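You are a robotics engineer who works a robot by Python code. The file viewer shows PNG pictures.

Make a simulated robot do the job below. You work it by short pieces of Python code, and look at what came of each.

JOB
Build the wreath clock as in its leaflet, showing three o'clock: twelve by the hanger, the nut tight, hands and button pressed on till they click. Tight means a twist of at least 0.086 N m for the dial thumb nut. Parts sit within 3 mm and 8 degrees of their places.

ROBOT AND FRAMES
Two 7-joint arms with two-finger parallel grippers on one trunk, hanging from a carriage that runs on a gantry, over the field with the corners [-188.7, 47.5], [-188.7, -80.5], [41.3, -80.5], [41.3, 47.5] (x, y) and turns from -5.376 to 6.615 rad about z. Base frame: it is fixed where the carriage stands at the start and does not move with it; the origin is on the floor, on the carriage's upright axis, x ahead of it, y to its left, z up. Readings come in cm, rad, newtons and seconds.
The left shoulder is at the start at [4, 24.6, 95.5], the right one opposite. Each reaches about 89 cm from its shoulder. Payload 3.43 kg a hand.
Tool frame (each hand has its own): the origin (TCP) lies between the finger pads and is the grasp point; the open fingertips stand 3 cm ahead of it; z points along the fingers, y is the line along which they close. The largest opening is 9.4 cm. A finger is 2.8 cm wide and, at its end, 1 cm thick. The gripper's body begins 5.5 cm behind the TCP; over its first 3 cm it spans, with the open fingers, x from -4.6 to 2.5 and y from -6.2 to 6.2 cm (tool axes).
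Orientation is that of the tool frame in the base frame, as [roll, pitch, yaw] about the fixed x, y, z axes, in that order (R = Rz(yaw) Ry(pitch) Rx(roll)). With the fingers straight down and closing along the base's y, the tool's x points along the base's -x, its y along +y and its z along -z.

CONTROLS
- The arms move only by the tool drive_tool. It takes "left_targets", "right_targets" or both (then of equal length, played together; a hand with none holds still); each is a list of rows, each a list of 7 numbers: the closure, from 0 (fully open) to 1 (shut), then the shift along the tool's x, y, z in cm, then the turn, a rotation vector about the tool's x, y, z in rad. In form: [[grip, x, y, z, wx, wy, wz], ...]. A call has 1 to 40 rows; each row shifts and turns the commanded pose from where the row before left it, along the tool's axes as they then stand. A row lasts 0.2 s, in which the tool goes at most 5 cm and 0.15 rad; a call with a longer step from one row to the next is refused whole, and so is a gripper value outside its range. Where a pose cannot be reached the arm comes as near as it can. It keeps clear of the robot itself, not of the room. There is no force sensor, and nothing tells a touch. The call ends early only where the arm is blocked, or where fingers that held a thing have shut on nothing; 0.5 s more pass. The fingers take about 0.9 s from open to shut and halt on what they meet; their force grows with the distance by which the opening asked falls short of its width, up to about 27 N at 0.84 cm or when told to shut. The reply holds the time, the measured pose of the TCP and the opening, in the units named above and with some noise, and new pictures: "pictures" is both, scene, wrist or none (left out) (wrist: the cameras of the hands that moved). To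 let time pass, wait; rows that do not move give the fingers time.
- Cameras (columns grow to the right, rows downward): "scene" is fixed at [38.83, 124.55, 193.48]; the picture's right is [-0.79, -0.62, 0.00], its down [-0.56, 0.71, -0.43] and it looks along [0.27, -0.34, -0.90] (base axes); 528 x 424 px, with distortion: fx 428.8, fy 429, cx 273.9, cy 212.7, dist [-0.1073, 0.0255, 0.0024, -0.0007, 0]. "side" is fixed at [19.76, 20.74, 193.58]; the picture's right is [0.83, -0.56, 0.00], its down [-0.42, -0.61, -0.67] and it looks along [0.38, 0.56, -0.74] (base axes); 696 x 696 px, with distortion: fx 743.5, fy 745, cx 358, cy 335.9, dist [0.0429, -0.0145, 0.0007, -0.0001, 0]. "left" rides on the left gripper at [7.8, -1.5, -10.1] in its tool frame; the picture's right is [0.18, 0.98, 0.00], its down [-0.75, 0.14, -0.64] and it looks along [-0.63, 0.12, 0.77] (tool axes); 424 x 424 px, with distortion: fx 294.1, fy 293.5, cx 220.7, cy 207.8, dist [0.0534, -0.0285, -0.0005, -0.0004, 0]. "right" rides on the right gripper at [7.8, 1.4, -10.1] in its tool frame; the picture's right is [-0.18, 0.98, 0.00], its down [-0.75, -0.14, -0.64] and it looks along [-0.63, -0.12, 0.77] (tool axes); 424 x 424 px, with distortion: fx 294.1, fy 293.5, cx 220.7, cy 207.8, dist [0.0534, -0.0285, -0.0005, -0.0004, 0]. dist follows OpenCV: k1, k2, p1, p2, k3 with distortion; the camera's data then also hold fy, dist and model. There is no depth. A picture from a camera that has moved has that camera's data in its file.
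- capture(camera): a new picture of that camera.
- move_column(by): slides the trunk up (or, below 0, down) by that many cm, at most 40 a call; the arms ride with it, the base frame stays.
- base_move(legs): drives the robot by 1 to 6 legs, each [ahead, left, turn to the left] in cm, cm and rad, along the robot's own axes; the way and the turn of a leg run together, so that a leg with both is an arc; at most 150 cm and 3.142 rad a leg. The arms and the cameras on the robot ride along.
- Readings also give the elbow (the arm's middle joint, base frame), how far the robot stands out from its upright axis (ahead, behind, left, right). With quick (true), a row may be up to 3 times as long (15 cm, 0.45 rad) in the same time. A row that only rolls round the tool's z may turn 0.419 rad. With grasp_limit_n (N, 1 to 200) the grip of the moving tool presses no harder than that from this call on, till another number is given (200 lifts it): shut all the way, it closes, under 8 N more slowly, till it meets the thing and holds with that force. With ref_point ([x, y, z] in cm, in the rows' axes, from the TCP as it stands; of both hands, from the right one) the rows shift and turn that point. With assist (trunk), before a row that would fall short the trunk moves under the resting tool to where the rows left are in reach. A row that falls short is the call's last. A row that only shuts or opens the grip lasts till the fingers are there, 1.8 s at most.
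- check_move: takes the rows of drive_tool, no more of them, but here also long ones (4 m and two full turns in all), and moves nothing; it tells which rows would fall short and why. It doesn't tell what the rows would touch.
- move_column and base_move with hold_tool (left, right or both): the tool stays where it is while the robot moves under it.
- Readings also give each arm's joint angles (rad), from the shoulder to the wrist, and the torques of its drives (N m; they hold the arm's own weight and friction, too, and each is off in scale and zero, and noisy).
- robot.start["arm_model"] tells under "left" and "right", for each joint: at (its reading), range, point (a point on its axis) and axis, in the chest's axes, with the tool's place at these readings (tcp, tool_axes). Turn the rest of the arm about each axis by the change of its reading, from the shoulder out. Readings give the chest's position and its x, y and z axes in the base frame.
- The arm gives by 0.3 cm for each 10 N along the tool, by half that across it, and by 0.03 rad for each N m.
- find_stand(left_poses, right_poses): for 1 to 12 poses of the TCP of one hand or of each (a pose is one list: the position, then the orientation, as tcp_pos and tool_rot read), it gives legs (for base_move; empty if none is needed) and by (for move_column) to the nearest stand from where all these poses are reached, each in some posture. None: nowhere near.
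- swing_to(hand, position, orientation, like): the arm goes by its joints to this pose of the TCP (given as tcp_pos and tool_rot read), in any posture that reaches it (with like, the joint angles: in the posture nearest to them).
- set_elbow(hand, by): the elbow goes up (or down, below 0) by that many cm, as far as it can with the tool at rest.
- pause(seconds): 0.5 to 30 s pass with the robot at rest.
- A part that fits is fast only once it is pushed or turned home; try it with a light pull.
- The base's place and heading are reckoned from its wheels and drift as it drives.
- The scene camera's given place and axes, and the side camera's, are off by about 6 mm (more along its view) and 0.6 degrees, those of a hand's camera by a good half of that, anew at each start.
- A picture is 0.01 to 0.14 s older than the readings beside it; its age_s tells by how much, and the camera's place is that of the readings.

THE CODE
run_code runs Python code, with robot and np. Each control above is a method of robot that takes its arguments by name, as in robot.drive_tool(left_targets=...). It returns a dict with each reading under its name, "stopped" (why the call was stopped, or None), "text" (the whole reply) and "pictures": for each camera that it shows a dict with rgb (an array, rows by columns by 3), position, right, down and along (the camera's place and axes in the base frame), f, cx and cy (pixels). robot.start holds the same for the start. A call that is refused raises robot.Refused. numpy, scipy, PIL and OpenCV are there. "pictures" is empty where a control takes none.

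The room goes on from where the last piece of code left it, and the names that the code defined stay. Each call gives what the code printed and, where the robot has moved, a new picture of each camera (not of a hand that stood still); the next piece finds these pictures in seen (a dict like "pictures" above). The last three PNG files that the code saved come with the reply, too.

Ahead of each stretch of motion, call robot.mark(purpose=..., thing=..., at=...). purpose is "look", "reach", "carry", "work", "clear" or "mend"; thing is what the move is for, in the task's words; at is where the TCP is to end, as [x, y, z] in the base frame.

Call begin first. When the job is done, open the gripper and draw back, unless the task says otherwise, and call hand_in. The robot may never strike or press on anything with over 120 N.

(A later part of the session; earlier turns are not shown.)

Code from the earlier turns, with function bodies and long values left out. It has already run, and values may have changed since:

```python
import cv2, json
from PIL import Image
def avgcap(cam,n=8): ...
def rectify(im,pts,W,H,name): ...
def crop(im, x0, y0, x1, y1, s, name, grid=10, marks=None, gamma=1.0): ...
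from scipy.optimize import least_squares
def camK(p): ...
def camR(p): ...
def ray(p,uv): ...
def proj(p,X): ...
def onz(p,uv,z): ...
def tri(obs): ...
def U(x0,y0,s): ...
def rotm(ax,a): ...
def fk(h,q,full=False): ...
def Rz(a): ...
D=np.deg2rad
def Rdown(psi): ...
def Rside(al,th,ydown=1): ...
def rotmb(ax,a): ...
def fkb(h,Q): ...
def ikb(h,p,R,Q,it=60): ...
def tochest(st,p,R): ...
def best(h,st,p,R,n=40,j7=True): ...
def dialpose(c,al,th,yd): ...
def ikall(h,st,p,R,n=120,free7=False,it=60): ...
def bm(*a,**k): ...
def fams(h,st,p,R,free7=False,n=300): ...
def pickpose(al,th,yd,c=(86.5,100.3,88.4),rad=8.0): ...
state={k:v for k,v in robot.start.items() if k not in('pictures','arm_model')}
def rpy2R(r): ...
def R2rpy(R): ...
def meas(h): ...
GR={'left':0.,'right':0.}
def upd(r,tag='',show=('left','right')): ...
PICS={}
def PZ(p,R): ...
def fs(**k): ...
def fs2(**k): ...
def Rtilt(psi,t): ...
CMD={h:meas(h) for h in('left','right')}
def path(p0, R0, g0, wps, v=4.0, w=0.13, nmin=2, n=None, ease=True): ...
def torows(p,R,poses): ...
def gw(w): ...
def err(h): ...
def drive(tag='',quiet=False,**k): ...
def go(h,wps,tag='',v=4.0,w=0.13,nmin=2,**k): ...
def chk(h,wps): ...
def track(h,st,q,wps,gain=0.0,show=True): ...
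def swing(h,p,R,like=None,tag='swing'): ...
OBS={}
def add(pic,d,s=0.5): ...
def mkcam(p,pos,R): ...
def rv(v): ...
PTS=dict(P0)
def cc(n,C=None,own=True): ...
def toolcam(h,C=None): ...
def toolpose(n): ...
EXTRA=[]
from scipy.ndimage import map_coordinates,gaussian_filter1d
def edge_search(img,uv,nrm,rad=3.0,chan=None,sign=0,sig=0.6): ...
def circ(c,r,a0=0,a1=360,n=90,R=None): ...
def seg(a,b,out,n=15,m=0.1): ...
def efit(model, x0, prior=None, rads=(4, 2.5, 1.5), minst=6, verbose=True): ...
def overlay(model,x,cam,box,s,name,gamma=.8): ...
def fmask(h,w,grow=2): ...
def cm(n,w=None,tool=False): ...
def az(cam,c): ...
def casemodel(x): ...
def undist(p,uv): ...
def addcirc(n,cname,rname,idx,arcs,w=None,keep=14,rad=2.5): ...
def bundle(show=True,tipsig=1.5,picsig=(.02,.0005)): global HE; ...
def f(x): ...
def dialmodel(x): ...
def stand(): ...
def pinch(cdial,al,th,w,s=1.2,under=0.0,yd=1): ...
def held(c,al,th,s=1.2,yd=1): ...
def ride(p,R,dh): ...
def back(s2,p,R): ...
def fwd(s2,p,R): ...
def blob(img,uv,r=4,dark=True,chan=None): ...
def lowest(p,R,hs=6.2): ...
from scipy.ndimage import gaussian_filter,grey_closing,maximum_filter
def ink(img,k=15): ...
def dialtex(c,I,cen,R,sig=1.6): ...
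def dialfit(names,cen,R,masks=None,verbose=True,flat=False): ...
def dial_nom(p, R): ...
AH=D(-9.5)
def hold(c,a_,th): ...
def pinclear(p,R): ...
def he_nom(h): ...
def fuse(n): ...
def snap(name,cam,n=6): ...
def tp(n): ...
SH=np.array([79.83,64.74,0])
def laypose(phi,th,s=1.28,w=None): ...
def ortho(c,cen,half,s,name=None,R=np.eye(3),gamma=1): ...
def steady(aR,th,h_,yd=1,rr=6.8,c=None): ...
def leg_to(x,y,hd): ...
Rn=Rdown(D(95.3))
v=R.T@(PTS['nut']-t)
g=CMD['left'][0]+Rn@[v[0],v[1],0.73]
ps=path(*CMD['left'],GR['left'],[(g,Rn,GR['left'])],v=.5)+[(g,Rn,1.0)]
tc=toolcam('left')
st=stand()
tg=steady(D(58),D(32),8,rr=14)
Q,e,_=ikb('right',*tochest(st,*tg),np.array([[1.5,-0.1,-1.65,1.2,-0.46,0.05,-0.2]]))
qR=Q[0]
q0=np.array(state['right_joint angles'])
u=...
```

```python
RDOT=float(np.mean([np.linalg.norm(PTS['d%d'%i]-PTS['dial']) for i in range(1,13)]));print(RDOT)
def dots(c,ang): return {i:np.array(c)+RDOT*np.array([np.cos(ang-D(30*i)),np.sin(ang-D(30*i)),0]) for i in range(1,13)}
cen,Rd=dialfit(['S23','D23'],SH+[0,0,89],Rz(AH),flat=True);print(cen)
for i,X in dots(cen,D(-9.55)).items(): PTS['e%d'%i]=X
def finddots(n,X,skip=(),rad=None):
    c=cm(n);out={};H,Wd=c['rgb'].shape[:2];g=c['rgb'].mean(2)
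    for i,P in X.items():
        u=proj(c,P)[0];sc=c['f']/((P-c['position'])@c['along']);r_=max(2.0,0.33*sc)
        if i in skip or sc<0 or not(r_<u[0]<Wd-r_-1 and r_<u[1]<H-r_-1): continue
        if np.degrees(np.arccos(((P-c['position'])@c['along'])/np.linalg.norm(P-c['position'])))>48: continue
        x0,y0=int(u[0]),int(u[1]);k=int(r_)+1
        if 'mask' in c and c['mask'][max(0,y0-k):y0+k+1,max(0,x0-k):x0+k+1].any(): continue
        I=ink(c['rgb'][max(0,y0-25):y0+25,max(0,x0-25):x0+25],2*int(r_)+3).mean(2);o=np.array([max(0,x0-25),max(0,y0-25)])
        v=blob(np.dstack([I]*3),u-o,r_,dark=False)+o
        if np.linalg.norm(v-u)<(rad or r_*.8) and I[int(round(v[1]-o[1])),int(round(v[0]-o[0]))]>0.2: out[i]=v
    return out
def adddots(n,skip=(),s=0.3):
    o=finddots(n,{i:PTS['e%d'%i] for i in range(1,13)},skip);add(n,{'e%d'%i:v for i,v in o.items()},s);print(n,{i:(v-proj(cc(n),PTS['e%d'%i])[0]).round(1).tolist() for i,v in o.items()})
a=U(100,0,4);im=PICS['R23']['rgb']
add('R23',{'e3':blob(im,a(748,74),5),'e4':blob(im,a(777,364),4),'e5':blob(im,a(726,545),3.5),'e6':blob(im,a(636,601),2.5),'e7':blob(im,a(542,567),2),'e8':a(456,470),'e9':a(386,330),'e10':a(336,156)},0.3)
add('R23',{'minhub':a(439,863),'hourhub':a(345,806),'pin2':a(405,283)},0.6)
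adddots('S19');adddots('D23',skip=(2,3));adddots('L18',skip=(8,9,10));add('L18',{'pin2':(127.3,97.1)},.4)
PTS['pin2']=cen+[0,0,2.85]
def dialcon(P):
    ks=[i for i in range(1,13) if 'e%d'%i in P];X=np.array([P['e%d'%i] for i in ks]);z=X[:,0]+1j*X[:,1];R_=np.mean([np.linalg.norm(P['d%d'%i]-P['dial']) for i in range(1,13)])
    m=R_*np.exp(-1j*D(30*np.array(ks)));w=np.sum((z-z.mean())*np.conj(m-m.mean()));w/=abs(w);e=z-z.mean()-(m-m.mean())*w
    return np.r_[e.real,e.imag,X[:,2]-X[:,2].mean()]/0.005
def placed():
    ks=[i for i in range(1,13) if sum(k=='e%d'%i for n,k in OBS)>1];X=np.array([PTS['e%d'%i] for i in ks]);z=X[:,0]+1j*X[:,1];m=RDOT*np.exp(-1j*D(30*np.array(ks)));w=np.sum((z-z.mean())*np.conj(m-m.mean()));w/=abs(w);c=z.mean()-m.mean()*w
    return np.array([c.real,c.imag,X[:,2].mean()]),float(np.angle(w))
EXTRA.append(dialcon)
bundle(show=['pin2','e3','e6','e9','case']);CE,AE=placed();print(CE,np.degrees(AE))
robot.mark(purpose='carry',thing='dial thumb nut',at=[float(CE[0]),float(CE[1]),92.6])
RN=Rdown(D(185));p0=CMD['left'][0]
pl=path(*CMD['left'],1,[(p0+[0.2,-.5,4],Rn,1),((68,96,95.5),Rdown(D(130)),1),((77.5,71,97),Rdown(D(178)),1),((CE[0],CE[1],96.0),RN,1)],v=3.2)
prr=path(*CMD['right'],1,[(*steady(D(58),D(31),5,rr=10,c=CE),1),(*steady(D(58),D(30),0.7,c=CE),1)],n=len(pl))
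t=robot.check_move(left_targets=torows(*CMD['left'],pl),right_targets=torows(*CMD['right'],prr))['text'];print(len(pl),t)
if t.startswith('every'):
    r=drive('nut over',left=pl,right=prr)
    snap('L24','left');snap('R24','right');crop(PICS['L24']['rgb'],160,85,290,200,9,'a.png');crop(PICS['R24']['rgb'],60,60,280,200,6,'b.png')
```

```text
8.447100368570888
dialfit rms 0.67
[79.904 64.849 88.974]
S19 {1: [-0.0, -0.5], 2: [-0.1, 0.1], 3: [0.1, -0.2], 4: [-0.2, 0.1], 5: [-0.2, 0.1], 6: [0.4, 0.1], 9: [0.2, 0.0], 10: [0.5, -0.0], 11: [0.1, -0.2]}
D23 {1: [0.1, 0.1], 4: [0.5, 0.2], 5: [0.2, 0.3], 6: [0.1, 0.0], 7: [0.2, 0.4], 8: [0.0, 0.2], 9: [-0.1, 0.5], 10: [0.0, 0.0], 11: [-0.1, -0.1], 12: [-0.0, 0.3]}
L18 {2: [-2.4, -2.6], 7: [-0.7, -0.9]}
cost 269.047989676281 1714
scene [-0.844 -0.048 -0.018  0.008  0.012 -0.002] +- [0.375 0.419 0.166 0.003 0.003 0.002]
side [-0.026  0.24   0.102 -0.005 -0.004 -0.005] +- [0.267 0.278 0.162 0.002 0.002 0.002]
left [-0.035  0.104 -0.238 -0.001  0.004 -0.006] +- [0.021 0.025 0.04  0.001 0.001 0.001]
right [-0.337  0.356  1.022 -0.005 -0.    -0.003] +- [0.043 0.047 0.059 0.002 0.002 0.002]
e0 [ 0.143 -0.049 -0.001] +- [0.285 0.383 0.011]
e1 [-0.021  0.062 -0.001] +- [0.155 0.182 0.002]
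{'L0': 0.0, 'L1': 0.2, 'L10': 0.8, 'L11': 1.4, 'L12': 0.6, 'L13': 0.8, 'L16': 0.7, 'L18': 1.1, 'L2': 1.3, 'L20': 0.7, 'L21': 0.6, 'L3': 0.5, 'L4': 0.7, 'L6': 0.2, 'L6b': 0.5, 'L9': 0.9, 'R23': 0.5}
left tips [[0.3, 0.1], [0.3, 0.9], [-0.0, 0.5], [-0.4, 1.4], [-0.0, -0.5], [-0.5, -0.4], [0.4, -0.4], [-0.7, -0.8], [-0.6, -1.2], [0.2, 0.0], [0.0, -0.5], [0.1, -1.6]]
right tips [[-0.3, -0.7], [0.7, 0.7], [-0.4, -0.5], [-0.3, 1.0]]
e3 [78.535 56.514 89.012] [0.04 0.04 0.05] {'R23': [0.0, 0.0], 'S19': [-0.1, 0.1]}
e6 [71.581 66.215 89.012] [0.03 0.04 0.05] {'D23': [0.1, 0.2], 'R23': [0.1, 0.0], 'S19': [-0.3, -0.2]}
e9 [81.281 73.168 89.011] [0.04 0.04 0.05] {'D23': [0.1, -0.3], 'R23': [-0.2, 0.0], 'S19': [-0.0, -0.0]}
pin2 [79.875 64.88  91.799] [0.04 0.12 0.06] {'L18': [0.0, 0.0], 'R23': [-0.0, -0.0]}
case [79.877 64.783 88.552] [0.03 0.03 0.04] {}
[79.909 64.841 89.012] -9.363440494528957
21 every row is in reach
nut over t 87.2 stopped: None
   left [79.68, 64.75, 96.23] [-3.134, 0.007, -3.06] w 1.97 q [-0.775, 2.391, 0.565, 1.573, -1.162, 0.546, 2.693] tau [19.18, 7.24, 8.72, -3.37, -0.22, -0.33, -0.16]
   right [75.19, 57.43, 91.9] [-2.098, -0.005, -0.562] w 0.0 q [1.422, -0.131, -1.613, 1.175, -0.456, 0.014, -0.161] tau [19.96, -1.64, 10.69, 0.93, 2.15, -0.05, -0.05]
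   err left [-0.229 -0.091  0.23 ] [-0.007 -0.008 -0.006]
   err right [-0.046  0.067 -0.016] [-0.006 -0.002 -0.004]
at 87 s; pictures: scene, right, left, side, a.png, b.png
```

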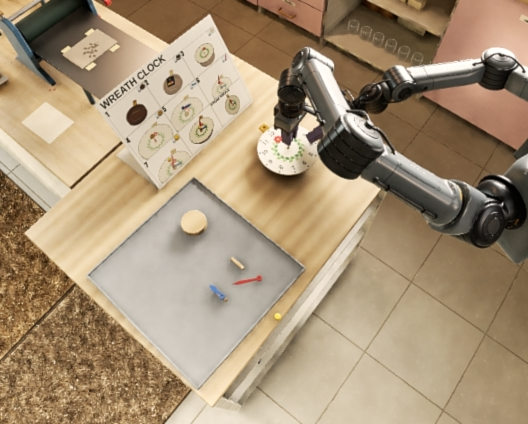

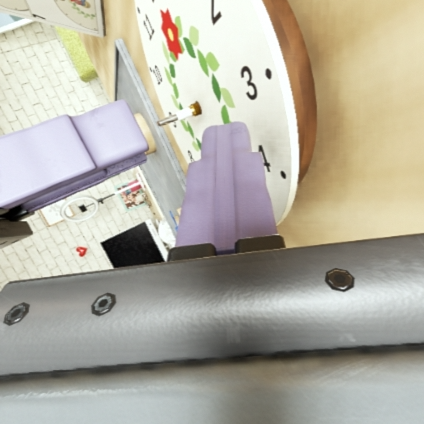

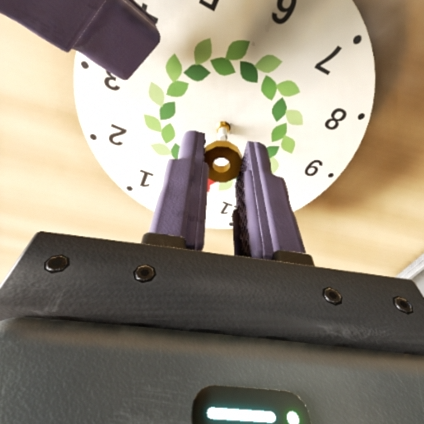

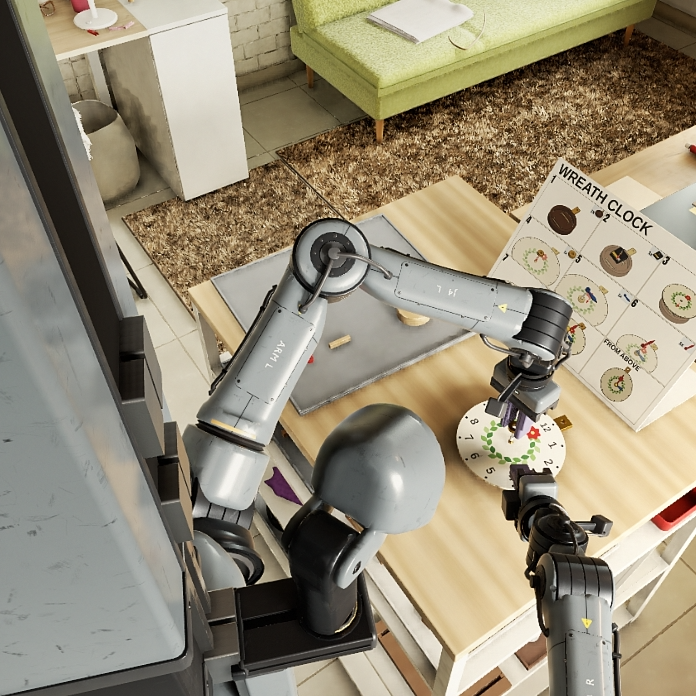

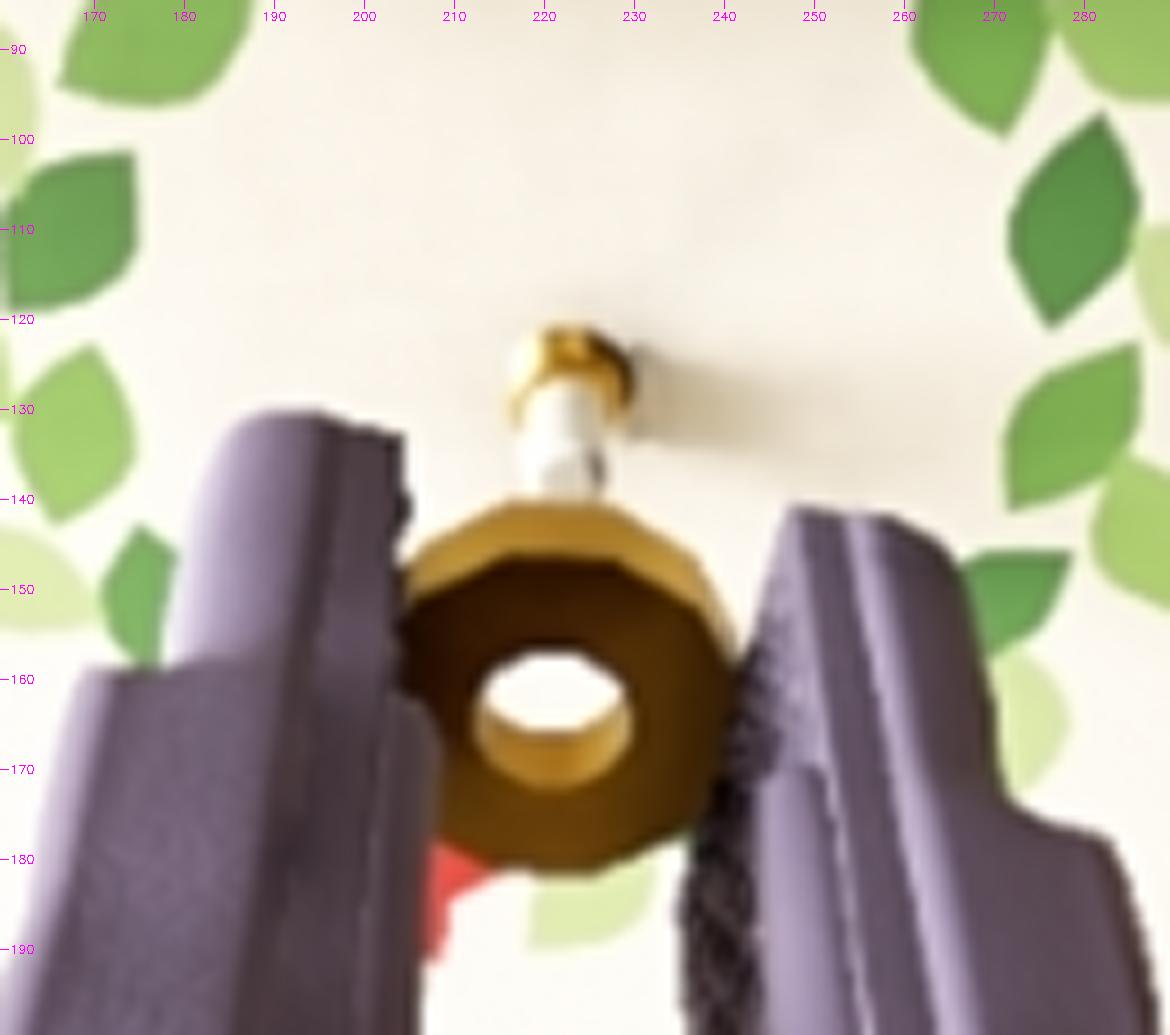

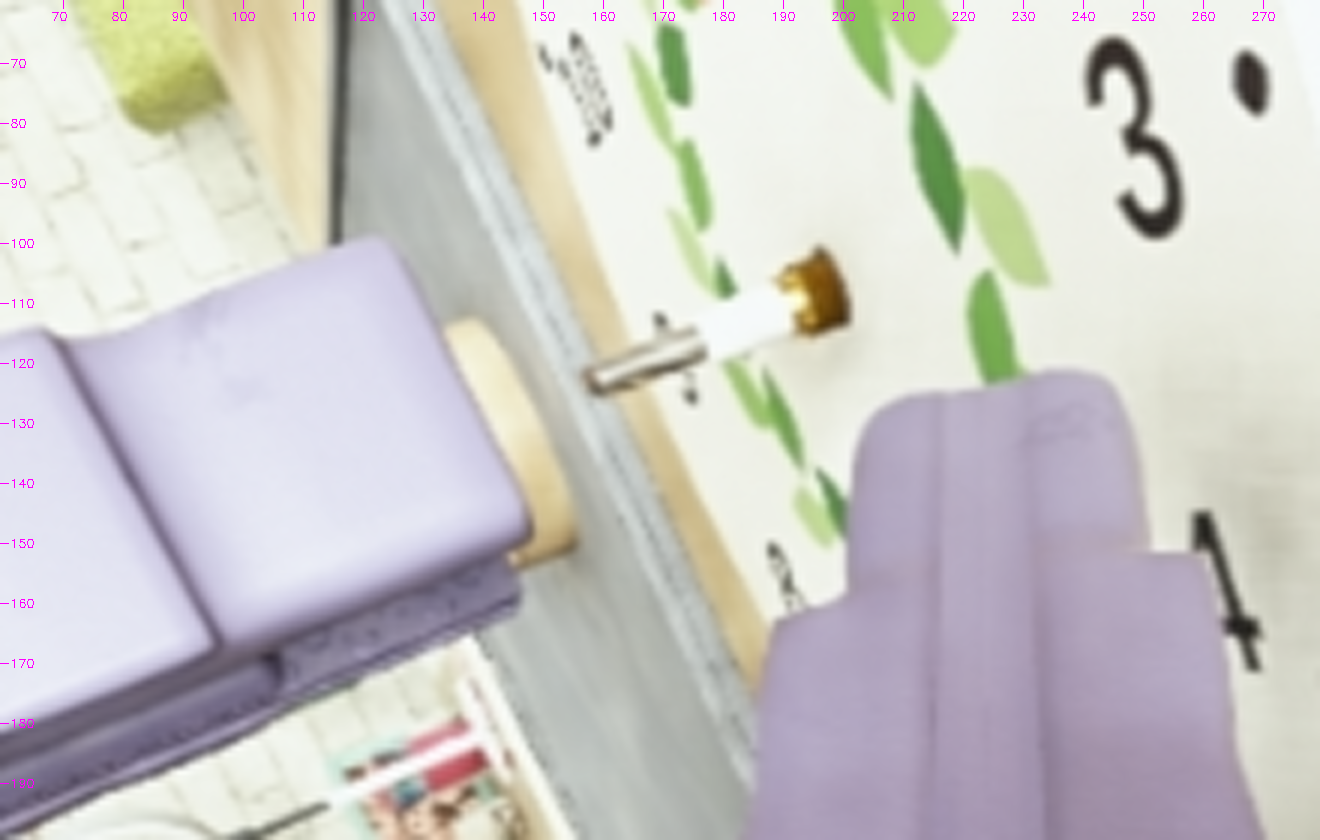

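```python
adddots('L24',skip=(4,),s=0.2);adddots('R24',skip=(8,9,10),s=0.25)
b=U(60,60,6);add('R24',{'pin2':b(591,383)},0.3)
EXTRA.append(lambda P:[(P['pin2'][2]-P['pin'][2])/0.005])
# shaft points seen from the left (pipe top) and the right (pipe top)
a=U(160,85,9);add('L24',{'pipe':a(562,484)},0.5);add('R24',{'pipe':b(699,339)},0.3);add('L18',{'pipe':(146.8,98.2)},0.4)
EXTRA.append(lambda P:(P['pin2']-P['pipe'])[:2]/0.005)
bundle(show=['pin2','pipe','e3','e7','e8','e9','e1','e2','case']);CE,AE=placed();print(CE,np.degrees(AE))
t,R=tp('L24');print('tool',t,R[:,2],'pin in tool',R.T@(PTS['pin2']-t),'dial in tool',R.T@(CE-t))
tc=toolcam('left');print('nut',onz(tc,a(553,720),2.57))
t,R=tp('R24');print('right',t,min((t+R@[0,y,z])[2] for y,z in((1.0,3),(1.5,1.45)))-CE[2])
```

```text
L24 {1: [-0.7, 0.0], 2: [-0.8, -0.2], 3: [-0.7, -0.1], 7: [-0.8, -0.2], 8: [-0.7, -0.2], 9: [-0.8, -0.2]}
R24 {3: [3.0, 0.2], 11: [1.9, -0.1]}
cost 272.7928371824835 1741
scene [-0.845 -0.045 -0.022  0.008  0.012 -0.001] +- [0.374 0.418 0.164 0.003 0.003 0.002]
side [-0.037  0.266  0.099 -0.005 -0.004 -0.005] +- [0.265 0.276 0.16  0.002 0.002 0.001]
left [-0.034  0.109 -0.235 -0.001  0.004 -0.006] +- [0.02  0.024 0.038 0.001 0.001 0.001]
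right [-0.335  0.358  1.035 -0.005 -0.    -0.004] +- [0.04  0.041 0.055 0.002 0.002 0.002]
e0 [ 0.139 -0.051 -0.001] +- [0.285 0.383 0.011]
e1 [-0.014  0.051 -0.001] +- [0.153 0.181 0.002]
{'L0': 0.0, 'L1': 0.2, 'L10': 0.8, 'L11': 1.4, 'L12': 0.7, 'L13': 0.8, 'L16': 0.8, 'L18': 1.8, 'L2': 1.3, 'L20': 0.7, 'L21': 0.6, 'L24': 0.4, 'L3': 0.5, 'L4': 0.8, 'L6': 0.2, 'L6b': 0.6, 'L9': 0.9, 'R23': 0.8, 'R24': 0.6}
left tips [[0.2, 0.1], [0.2, 0.9], [-0.1, 0.5], [-0.5, 1.3], [-0.1, -0.5], [-0.6, -0.4], [0.4, -0.4], [-0.7, -0.8], [-0.6, -1.2], [0.2, -0.0], [-0.0, -0.5], [0.1, -1.6]]
right tips [[-0.3, -0.8], [0.6, 0.7], [-0.2, -0.4], [-0.2, 1.2]]
e3 [78.535 56.508 88.984] [0.03 0.03 0.04] {'L24': [-0.1, -0.0], 'R23': [0.1, 0.0], 'R24': [-0.1, -0.0], 'S19': [-0.1, 0.1]}
e7 [73.383 70.191 88.984] [0.03 0.03 0.04] {'D23': [-0.1, -0.1], 'L18': [-0.1, 0.0], 'L24': [-0.0, 0.0], 'R23': [-0.1, -0.1]}
e8 [76.935 72.737 88.984] [0.03 0.03 0.04] {'D23': [0.0, 0.0], 'L24': [-0.1, 0.0], 'R23': [0.0, 0.2]}
e9 [81.284 73.164 88.983] [0.03 0.03 0.04] {'D23': [0.1, -0.2], 'L24': [0.1, 0.0], 'R23': [-0.2, 0.0], 'S19': [-0.0, 0.0]}
pin2 [79.877 64.785 91.81 ] [0.03 0.04 0.04] {'L18': [-0.1, 0.2], 'R23': [-0.1, -0.4], 'R24': [0.1, -0.2]}
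e1 [86.436 59.481 88.985] [0.03 0.03 0.04] {'D23': [0.0, -0.1], 'L24': [0.0, -0.1], 'S19': [0.0, 0.4]}
e2 [82.883 56.935 88.985] [0.03 0.04 0.04] {'L18': [0.2, 0.0], 'L24': [0.1, 0.0], 'S19': [0.1, -0.2]}
pipe [79.878 64.785 90.574] [0.03 0.04 0.04] {'L18': [-0.2, -0.1], 'L24': [0.1, 0.1], 'R24': [0.2, 0.1]}
case [79.869 64.775 88.551] [0.03 0.03 0.04] {}
[79.91  64.836 88.984] -9.371979831793002
tool [79.754 64.708 96.29 ] [ 0.008 -0.007 -1.   ] pin in tool [-0.099  0.101  4.48 ] dial in tool [-0.116  0.171  7.306]
nut [0.031 0.02  2.57 ]
right [75.17  57.372 91.95 ] 0.5955657159282737
at 87 s; pictures: none, as the robot has not moved
```

```python
SHX=PTS['pin2']*[1,1,0];ZD=CE[2]
# texture of the placed dial for locating the hand cameras
gs2=np.arange(-8.7,8.71,0.06);TX,TY=np.meshgrid(gs2,gs2);TP=CE+np.c_[TX.ravel(),TY.ravel(),0*TX.ravel()];TR=np.hypot(TX,TY)
def feat(img):
    l=np.log(np.maximum(np.asarray(img,float),12));return l[...,2]-gaussian_filter(grey_closing(l[...,2],size=(31,31)),4)
def sample(c,F):
    uv=proj(c,TP);z=(TP-c['position'])@c['along'];ok=(uv[:,0]>2)&(uv[:,0]<421)&(uv[:,1]>2)&(uv[:,1]<421)&(z>0.68*np.linalg.norm(TP-c['position'],axis=1))
    ok&=~c['mask'][np.clip(uv[:,1].round().astype(int),0,423),np.clip(uv[:,0].round().astype(int),0,423)]
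    return map_coordinates(F,[uv[:,1],uv[:,0]],order=1,mode='nearest').reshape(TX.shape),ok.reshape(TX.shape)
def othermask(c,h,n):
    o='left' if h=='right' else 'right';s=PICS[n]['state'];p=np.array(s[o+'_tcp_pos']);R=rpy2R(s[o+'_tool_rot']);w=s[o+'_width'];m=np.zeros((424,424),np.uint8)
    for xs,ys,zs in(((-1.7,1.7),(-w/2-1.9,w/2+1.9),(3.3,-5.5)),((-4.8,2.7),(-5.3,5.3),(-5.3,-12))):
        P=np.array([p+R@[x,y,z] for x in xs for y in ys for z in zs]);Y=(P-c['position'])@camR(c)
        if Y[:,2].min()>1: cv2.fillConvexPoly(m,cv2.convexHull((Y[:,:2]/Y[:,2:]*294*1.01+[220.7,207.8]).round().astype(np.int32)),1)
    return m>0
def cfull(n):
    h=PICS[n]['cam'];c=cc(n);c['mask']=fmask(h,PICS[n]['state'][h+'_width'],5)|othermask(c,h,n);return c
from scipy.ndimage import binary_erosion
c=cfull('L24');TEX,TOK=sample(c,feat(c['rgb']));TOK&=(TR>2.7)&(TR<8.75)
def locate(n,verbose=True,extra_mask=None):
    c0=cfull(n);F=feat(c0['rgb']);R0=camR(c0);p0=np.array(c0['position']);x=np.zeros(6)
    if extra_mask is not None: c0['mask']=c0['mask']|extra_mask
    def cam(x): M=rv(x[3:]);return mkcam(c0,CE+M@(p0-CE)+x[:3],M@R0)
    for sig in(3,1.2):
        ok=binary_erosion(sample(cam(x),F)[1]&TOK,iterations=2);Wt=gaussian_filter(ok*1.,sig)+1e-6;T0=(gaussian_filter(TEX*ok,sig)/Wt)[ok];T0=(T0-T0.mean())/T0.std()
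        def f(x):
            t=(gaussian_filter(sample(cam(x),F)[0]*ok,sig)/Wt)[ok];return np.r_[(t-t.mean())/t.std()-T0,x/np.array([.5,.5,.1,.002,.002,.05])*1.5]
        s=least_squares(f,x,x_scale=[1,1,1,.1,.1,.1],jac=lambda x:np.array([(f(x+e)-f(x-e))/(2*e.sum()) for e in np.diag([.01]*3+[.001]*3)]).T,max_nfev=8);x=s.x
    c=cam(x);tc=toolcam(c['cam']);R=camR(c)@camR(tc).T;t=c['position']-R@tc['position'];PICS[n]['loc']=(t,R,c)
    if verbose: print(n,'loc n',ok.sum(),'rms',s.fun.std().round(2),'dx',x.round(4),'tool',t,'z',R[:,2],'psi',np.degrees(np.arctan2(R[1,0],R[0,0])).round(2))
    return t,R
t,R=locate('L24');NUT=np.array([0.03,0.02,3.15]);d=(SHX-(t+R@NUT))*[1,1,0];print(d)
p=CMD['left'][0]+d;p[2]+=93.9-t[2]
pl=path(*CMD['left'],1,[(p+[0,0,1.3],RN,1),(p,RN,1)],v=0.6);prr=path(*CMD['right'],1,[(CMD['right'][0]+[0,0,-0.85],CMD['right'][1],1)],n=len(pl))
r=drive('nut on pin',left=pl,right=prr)
snap('L25','left');snap('R25','right');t,R=locate('L25');print('off',SHX-(t+R@NUT))
crop(PICS['L25']['rgb'],160,105,290,200,9,'a.png')
```

```text
L24 loc n 29958 rms 0.0 dx [0. 0. 0. 0. 0. 0.] tool [79.754 64.708 96.29 ] z [ 0.008 -0.007 -1.   ] psi -175.27
[ 0.132  0.082 -0.   ]
nut on pin t 88.8 stopped: None
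   left [79.91, 64.84, 93.81] [-3.134, 0.007, -3.06] w 1.97 q [-0.82, 2.381, 0.562, 1.573, -1.121, 0.513, 2.704] tau [19.16, 7.06, 8.52, -3.12, -0.3, -0.32, -0.06]
   right [75.08, 57.41, 91.32] [-2.092, -0.003, -0.559] w 0.0 q [1.408, -0.131, -1.616, 1.169, -0.443, 0.017, -0.171] tau [17.63, -1.86, 8.8, 0.06, 1.28, -0.4, -0.15]
   err left [-0.13  -0.083  0.2  ] [-0.007 -0.008 -0.006]
   err right [-0.156  0.047  0.254] [ 0.    -0.004 -0.   ]
L25 loc n 29337 rms 0.36 dx [ 0.051 -0.008  0.024 -0.004 -0.     0.002] tool [79.995 64.815 93.878] z [ 0.007 -0.011 -1.   ] psi -175.19
off [ -0.109  -0.014 -90.728]
at 89 s; pictures: scene, right, left, side, a.png
```

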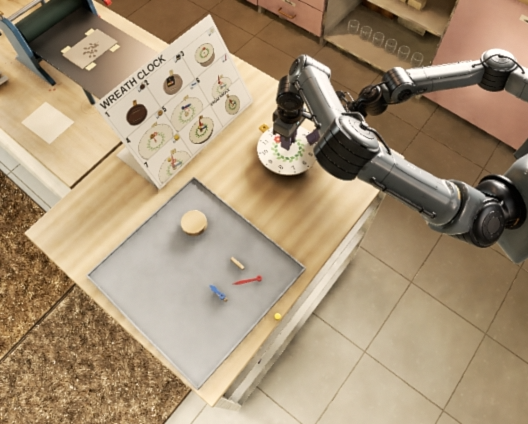

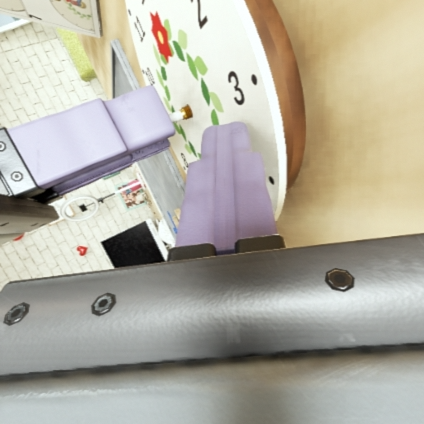

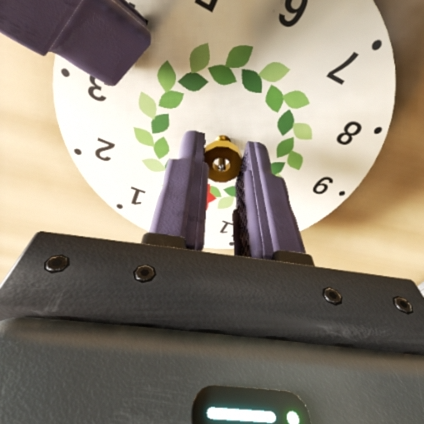

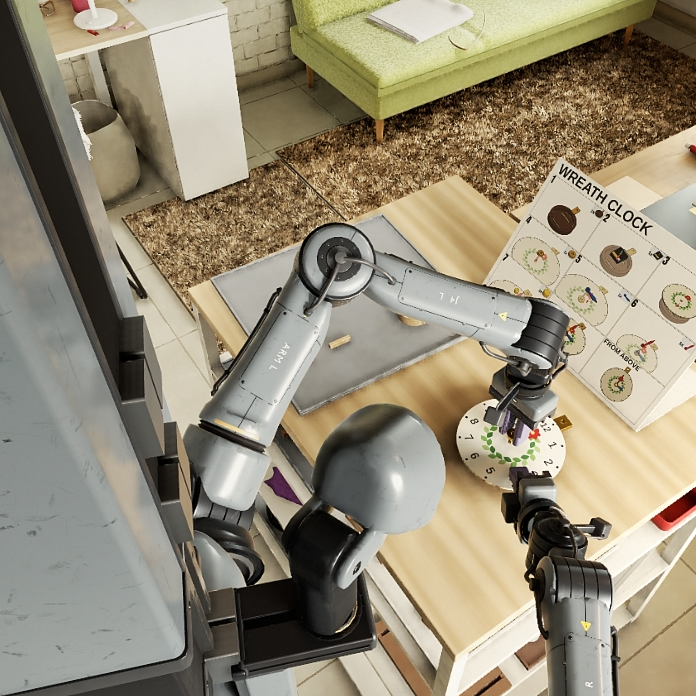

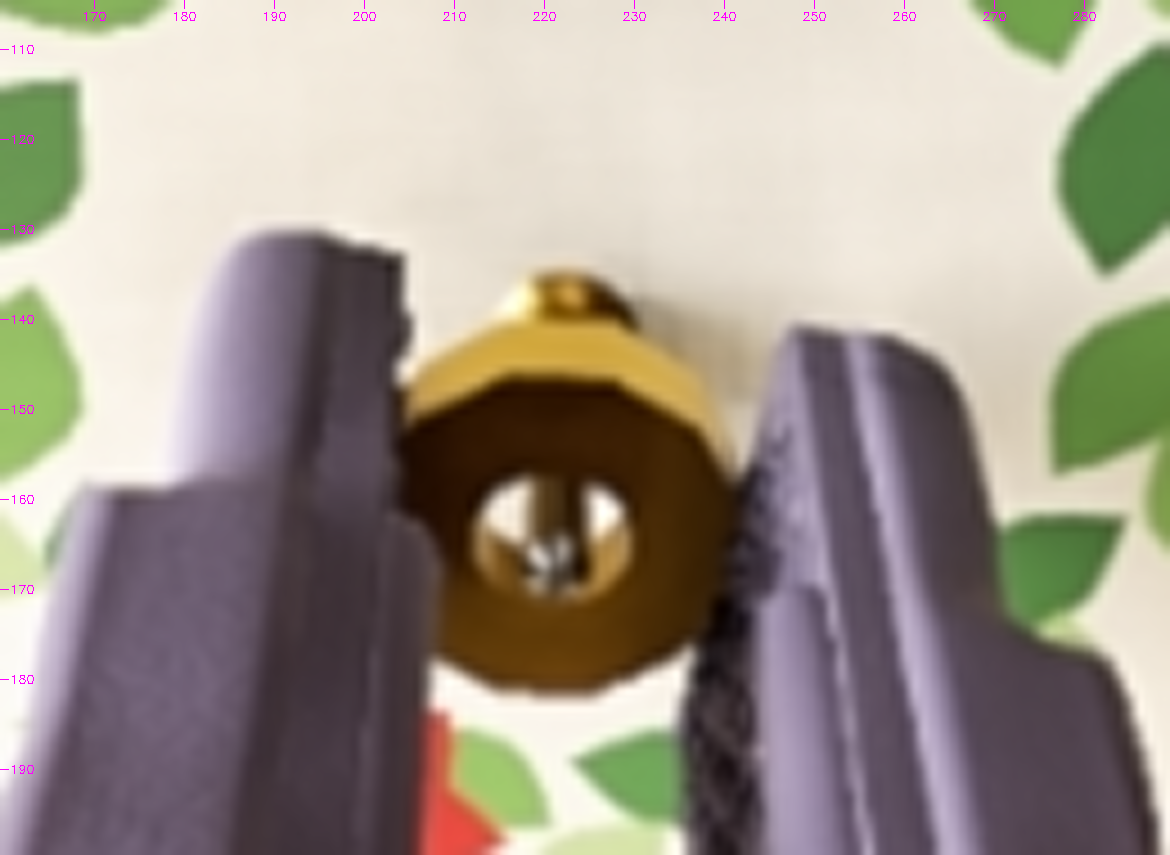

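```python
print(proj(PICS['L25']['loc'][2],PTS['pin2']))
robot.mark(purpose='carry',thing='dial thumb nut',at=[float(SHX[0]),float(SHX[1]),92.55])
p=CMD['left'][0]+[-0.09,-0.01,0]
r=go('left',[(p+[0,0,-.1],RN,1),(p+[0,0,-1.3],RN,1)],'nut down',v=0.3)
snap('L26','left');snap('R26','right');t,R=locate('L26');print('off',SHX-(t+R@NUT))
crop(PICS['L26']['rgb'],160,105,290,200,9,'a.png',marks=proj(PICS['L26']['loc'][2],[PTS['pin2'],PTS['pipe']]));crop(PICS['R26']['rgb'],120,60,240,160,8,'b.png')
```

```text
[[221.076 168.141]]
nut down t 90.2 stopped: None
   left [79.86, 64.88, 92.7] [-3.134, 0.007, -3.06] w 1.97 q [-0.841, 2.374, 0.562, 1.581, -1.101, 0.492, 2.716] tau [18.45, 7.25, 9.23, -3.02, -0.2, -0.27, -0.04]
   err left [-0.09  -0.033  0.39 ] [-0.007 -0.008 -0.006]
L26 loc n 28764 rms 0.39 dx [-0.027 -0.004 -0.011 -0.004  0.001  0.002] tool [79.851 64.833 92.677] z [ 0.007 -0.011 -1.   ] psi -175.17
off [  0.036  -0.032 -89.527]
at 90 s; pictures: scene, left, side, a.png, b.png
```

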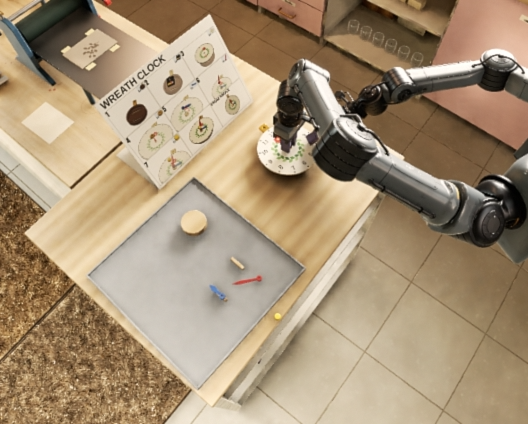

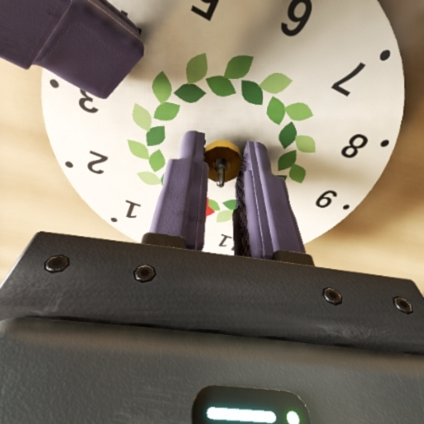

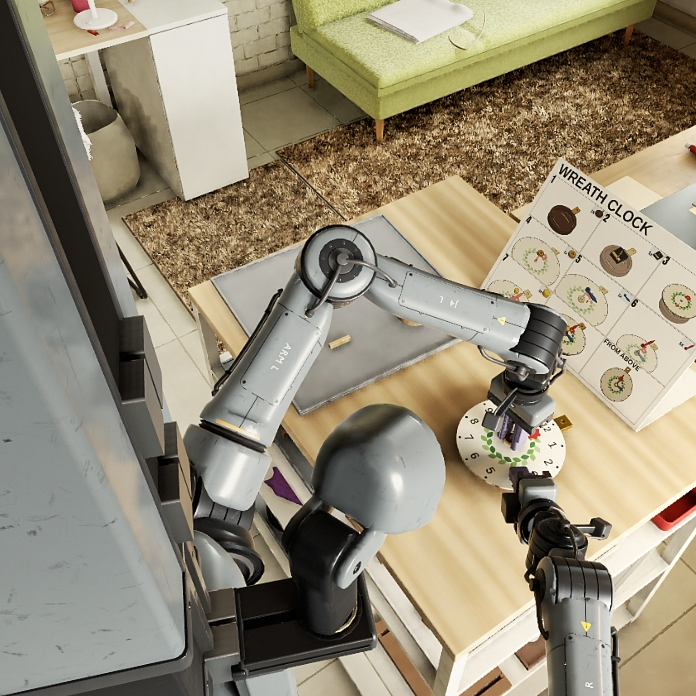

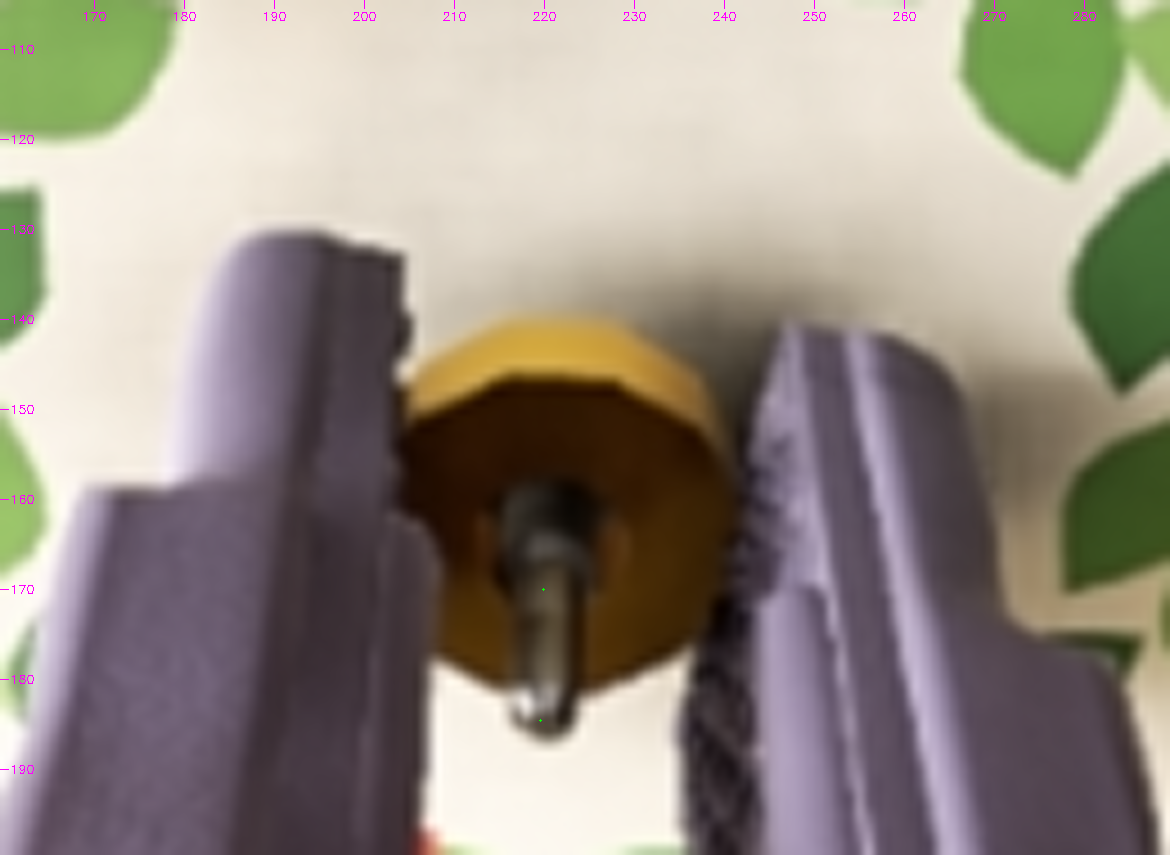

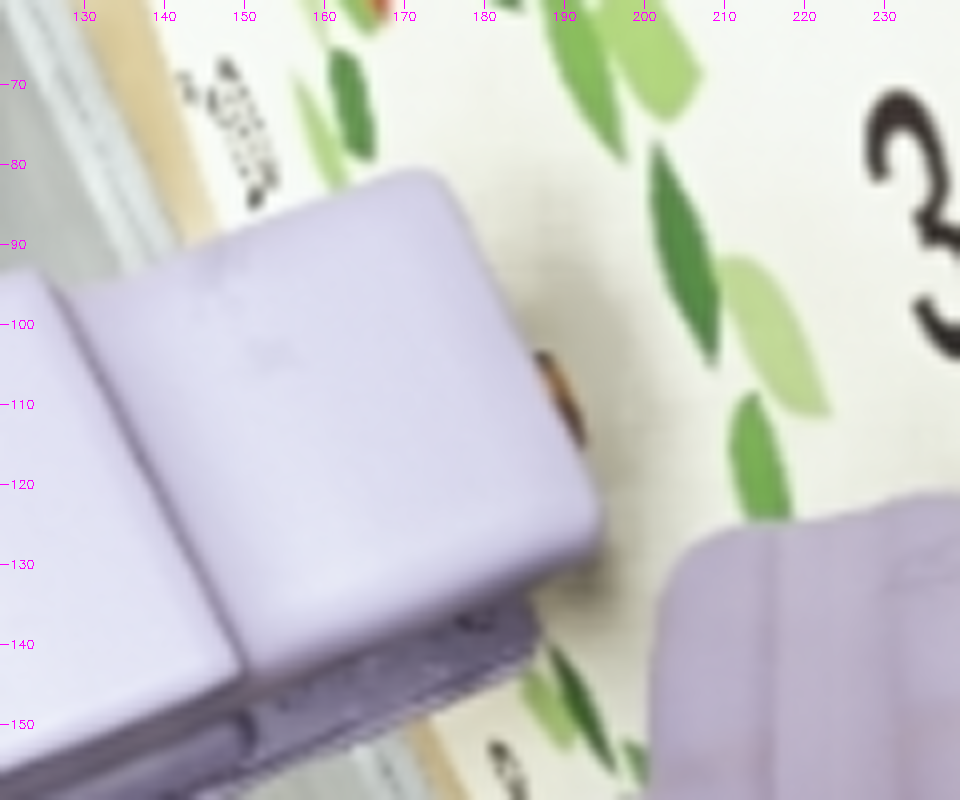

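```python
CMD['left']=(CMD['left'][0]+[-0.10,-0.06,0.25],rv([-.005,-.005,-.004])@CMD['left'][1]);print(CMD['left'][0])
PN=CMD['left'][0]+[0.03,-0.03,0];PSI=185.
robot.mark(purpose='work',thing='dial thumb nut',at=[float(PN[0]),float(PN[1]),92.15])
def turn(psi1,z1,g,step=20.):
    global PSI
    n=max(1,int(np.ceil(abs(psi1-PSI)/step)));z0=CMD['left'][0][2]
    out=[(np.array([PN[0],PN[1],z0+(z1-z0)*(i+1)/n]),Rdown(D(PSI+(psi1-PSI)*(i+1)/n)),g) for i in range(n)];PSI=psi1;return out
r=drive('seat nut',left=[(np.r_[PN[:2],92.45],RN,1),(np.r_[PN[:2],92.35],RN,1)],grasp_limit_n=8)
snap('L27','left',3);t,R=locate('L27')
try: r=drive('turn',left=turn(85,92.30,1))
except robot.Refused as e: print('refused',e);PSI=185.
snap('L28','left',3);snap('R28','right');t,R=locate('L28')
crop(PICS['L28']['rgb'],160,105,290,200,9,'a.png',marks=proj(PICS['L28']['loc'][2],[PTS['pin2'],PTS['pipe']]));crop(PICS['R28']['rgb'],120,60,240,160,8,'b.png')
```

```text
[79.85  64.853 92.56 ]
seat nut t 91.0 stopped: None
   left [79.85, 64.83, 92.45] [3.136, -0.002, -3.05] w 2.0 q [-0.853, 2.388, 0.562, 1.567, -1.107, 0.501, 2.719] tau [18.15, 7.64, 8.11, -3.42, -0.15, -0.37, -0.16]
   err left [-0.03   0.007  0.1  ] [0.005 0.002 0.004]
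L27 loc n 28757 rms 0.46 dx [ 0.002 -0.024 -0.033 -0.005 -0.     0.003] tool [79.916 64.792 92.483] z [-0.002  0.    -1.   ] psi -174.66
turn t 92.5 stopped: None
   left [79.83, 64.81, 92.41] [-3.141, -0.002, 1.477] w 2.0 q [-0.794, 2.45, 0.429, 1.593, -0.981, 0.56, 1.025] tau [17.9, 7.19, 6.66, -3.33, -0.1, -0.54, -0.17]
   err left [-0.05  -0.013  0.11 ] [ 0.002  0.    -0.007]
L28 loc n 14867 rms 0.7 dx [-0.04  -0.002 -0.041 -0.003  0.006  0.01 ] tool [79.862 64.761 92.361] z [-0.007 -0.001 -1.   ] psi 85.21
at 92 s; pictures: scene, left, side, a.png, b.png
```

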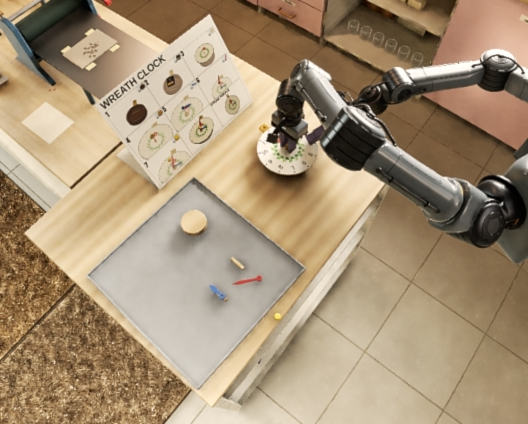

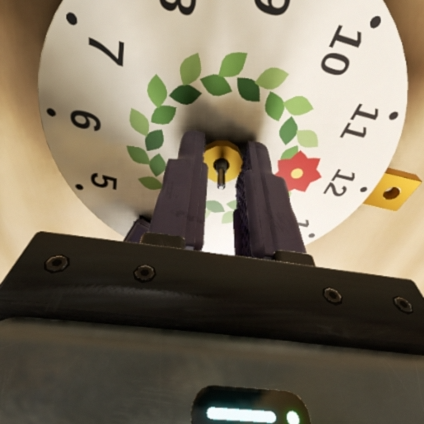

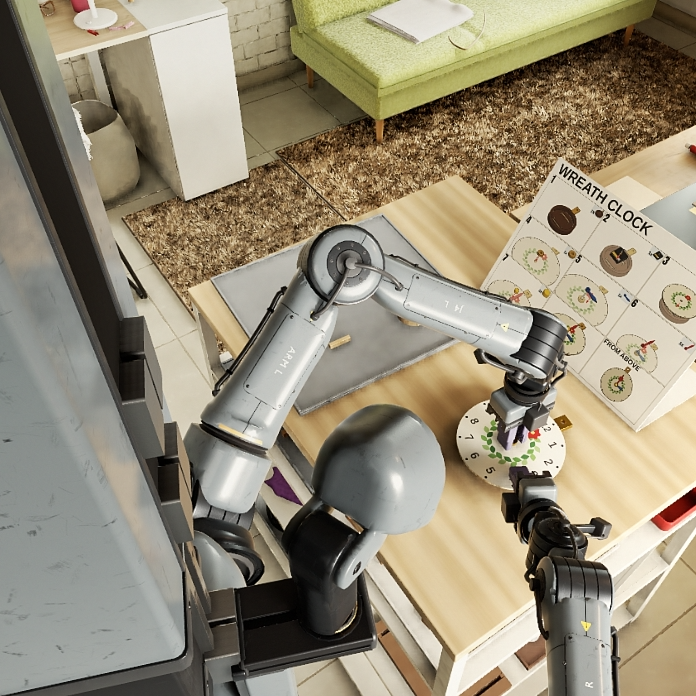

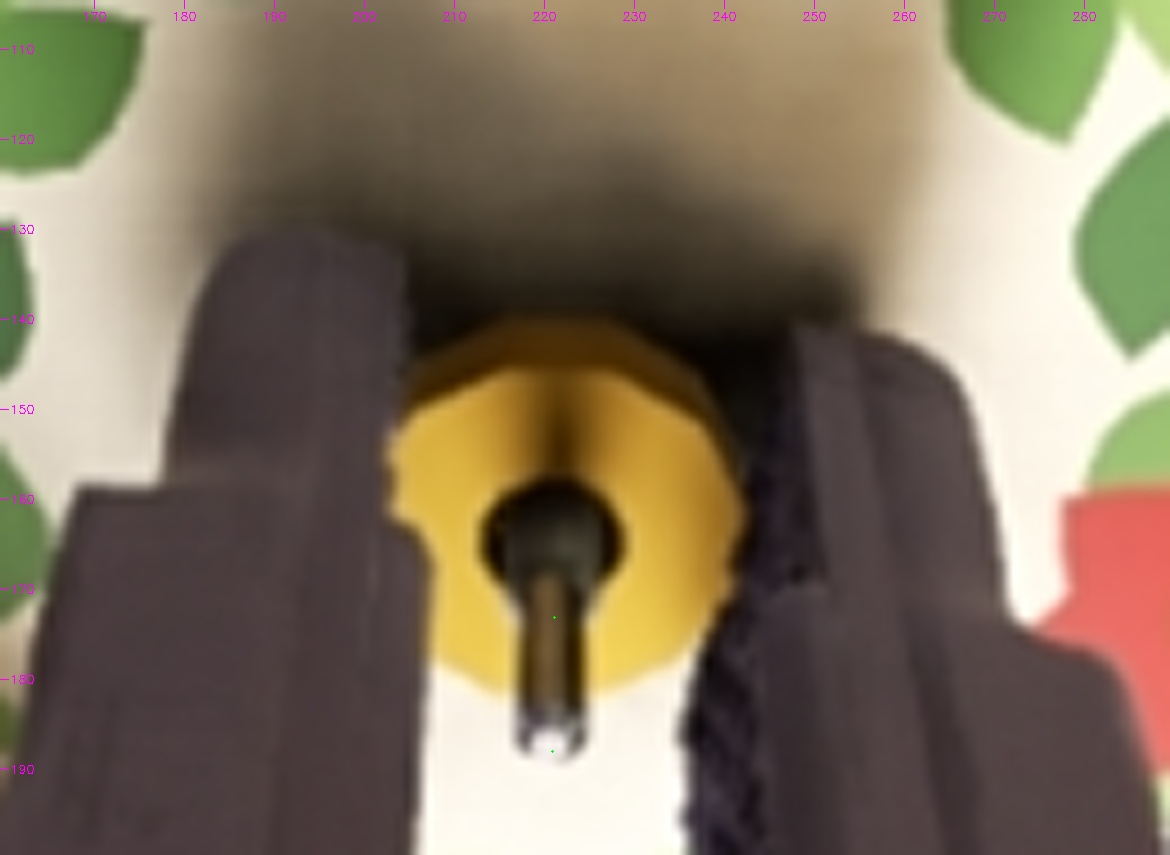

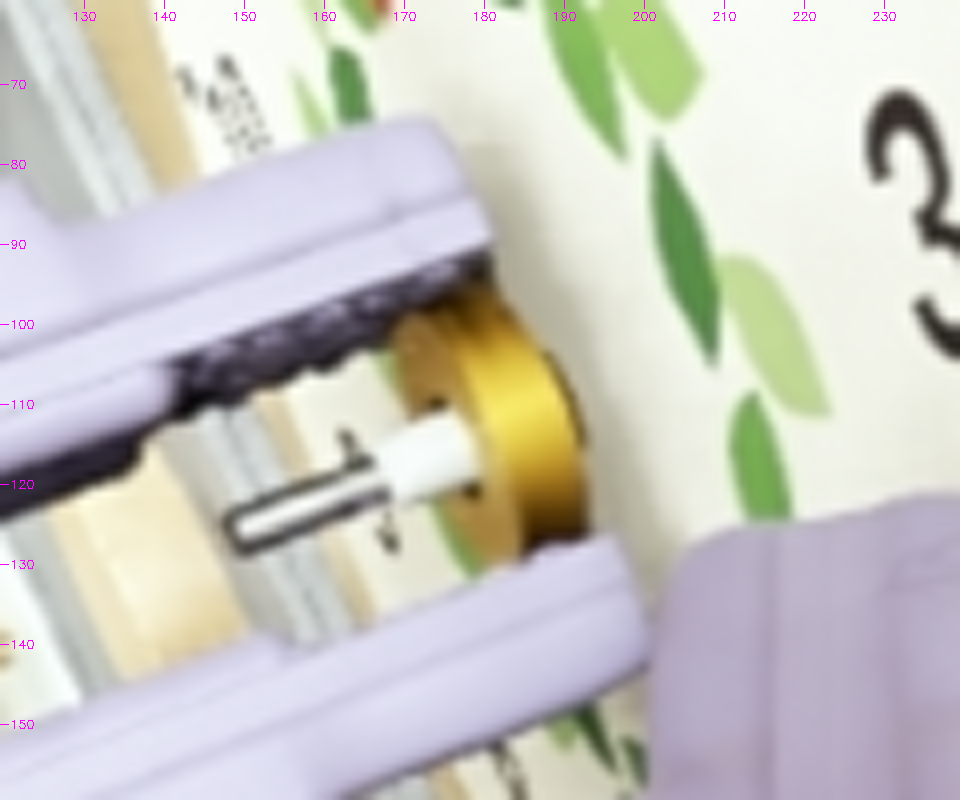

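```python
ps=turn(-95,92.22,1);t=robot.check_move(left_targets=torows(*CMD['left'],ps+[(ps[-1][0],Rdown(D(-135)),1)]))['text'];print(t)
r=drive('turn',left=ps)
snap('L29','left',3);snap('R29','right')
o=finddots('R29',{i:PTS['e%d'%i] for i in range(1,13)},skip=(8,9,10),rad=6);print(o)
Image.fromarray(np.concatenate([cv2.resize(np.clip(PICS[n]['rgb'][85:145,140:210],0,255).astype(np.uint8),None,fx=9,fy=9,interpolation=cv2.INTER_CUBIC) for n in('R28','R29')],1)).save('b.png')
crop(PICS['L29']['rgb'],160,105,290,200,9,'a.png')
```

```text
every row is in reach
turn t 94.6 stopped: None
   left [79.91, 64.87, 92.38] [3.139, 0.006, -1.657] w 2.0 q [-0.808, 2.442, 0.454, 1.587, -1.005, 0.548, -2.121] tau [18.32, 7.47, 7.79, -3.93, 0.13, -0.48, -0.19]
   err left [0.03  0.047 0.16 ] [0.006 0.002 0.001]
{3: array([253.857,  79.396]), 11: array([129.371,  10.769])}
at 95 s; pictures: scene, left, side, b.png, a.png
```

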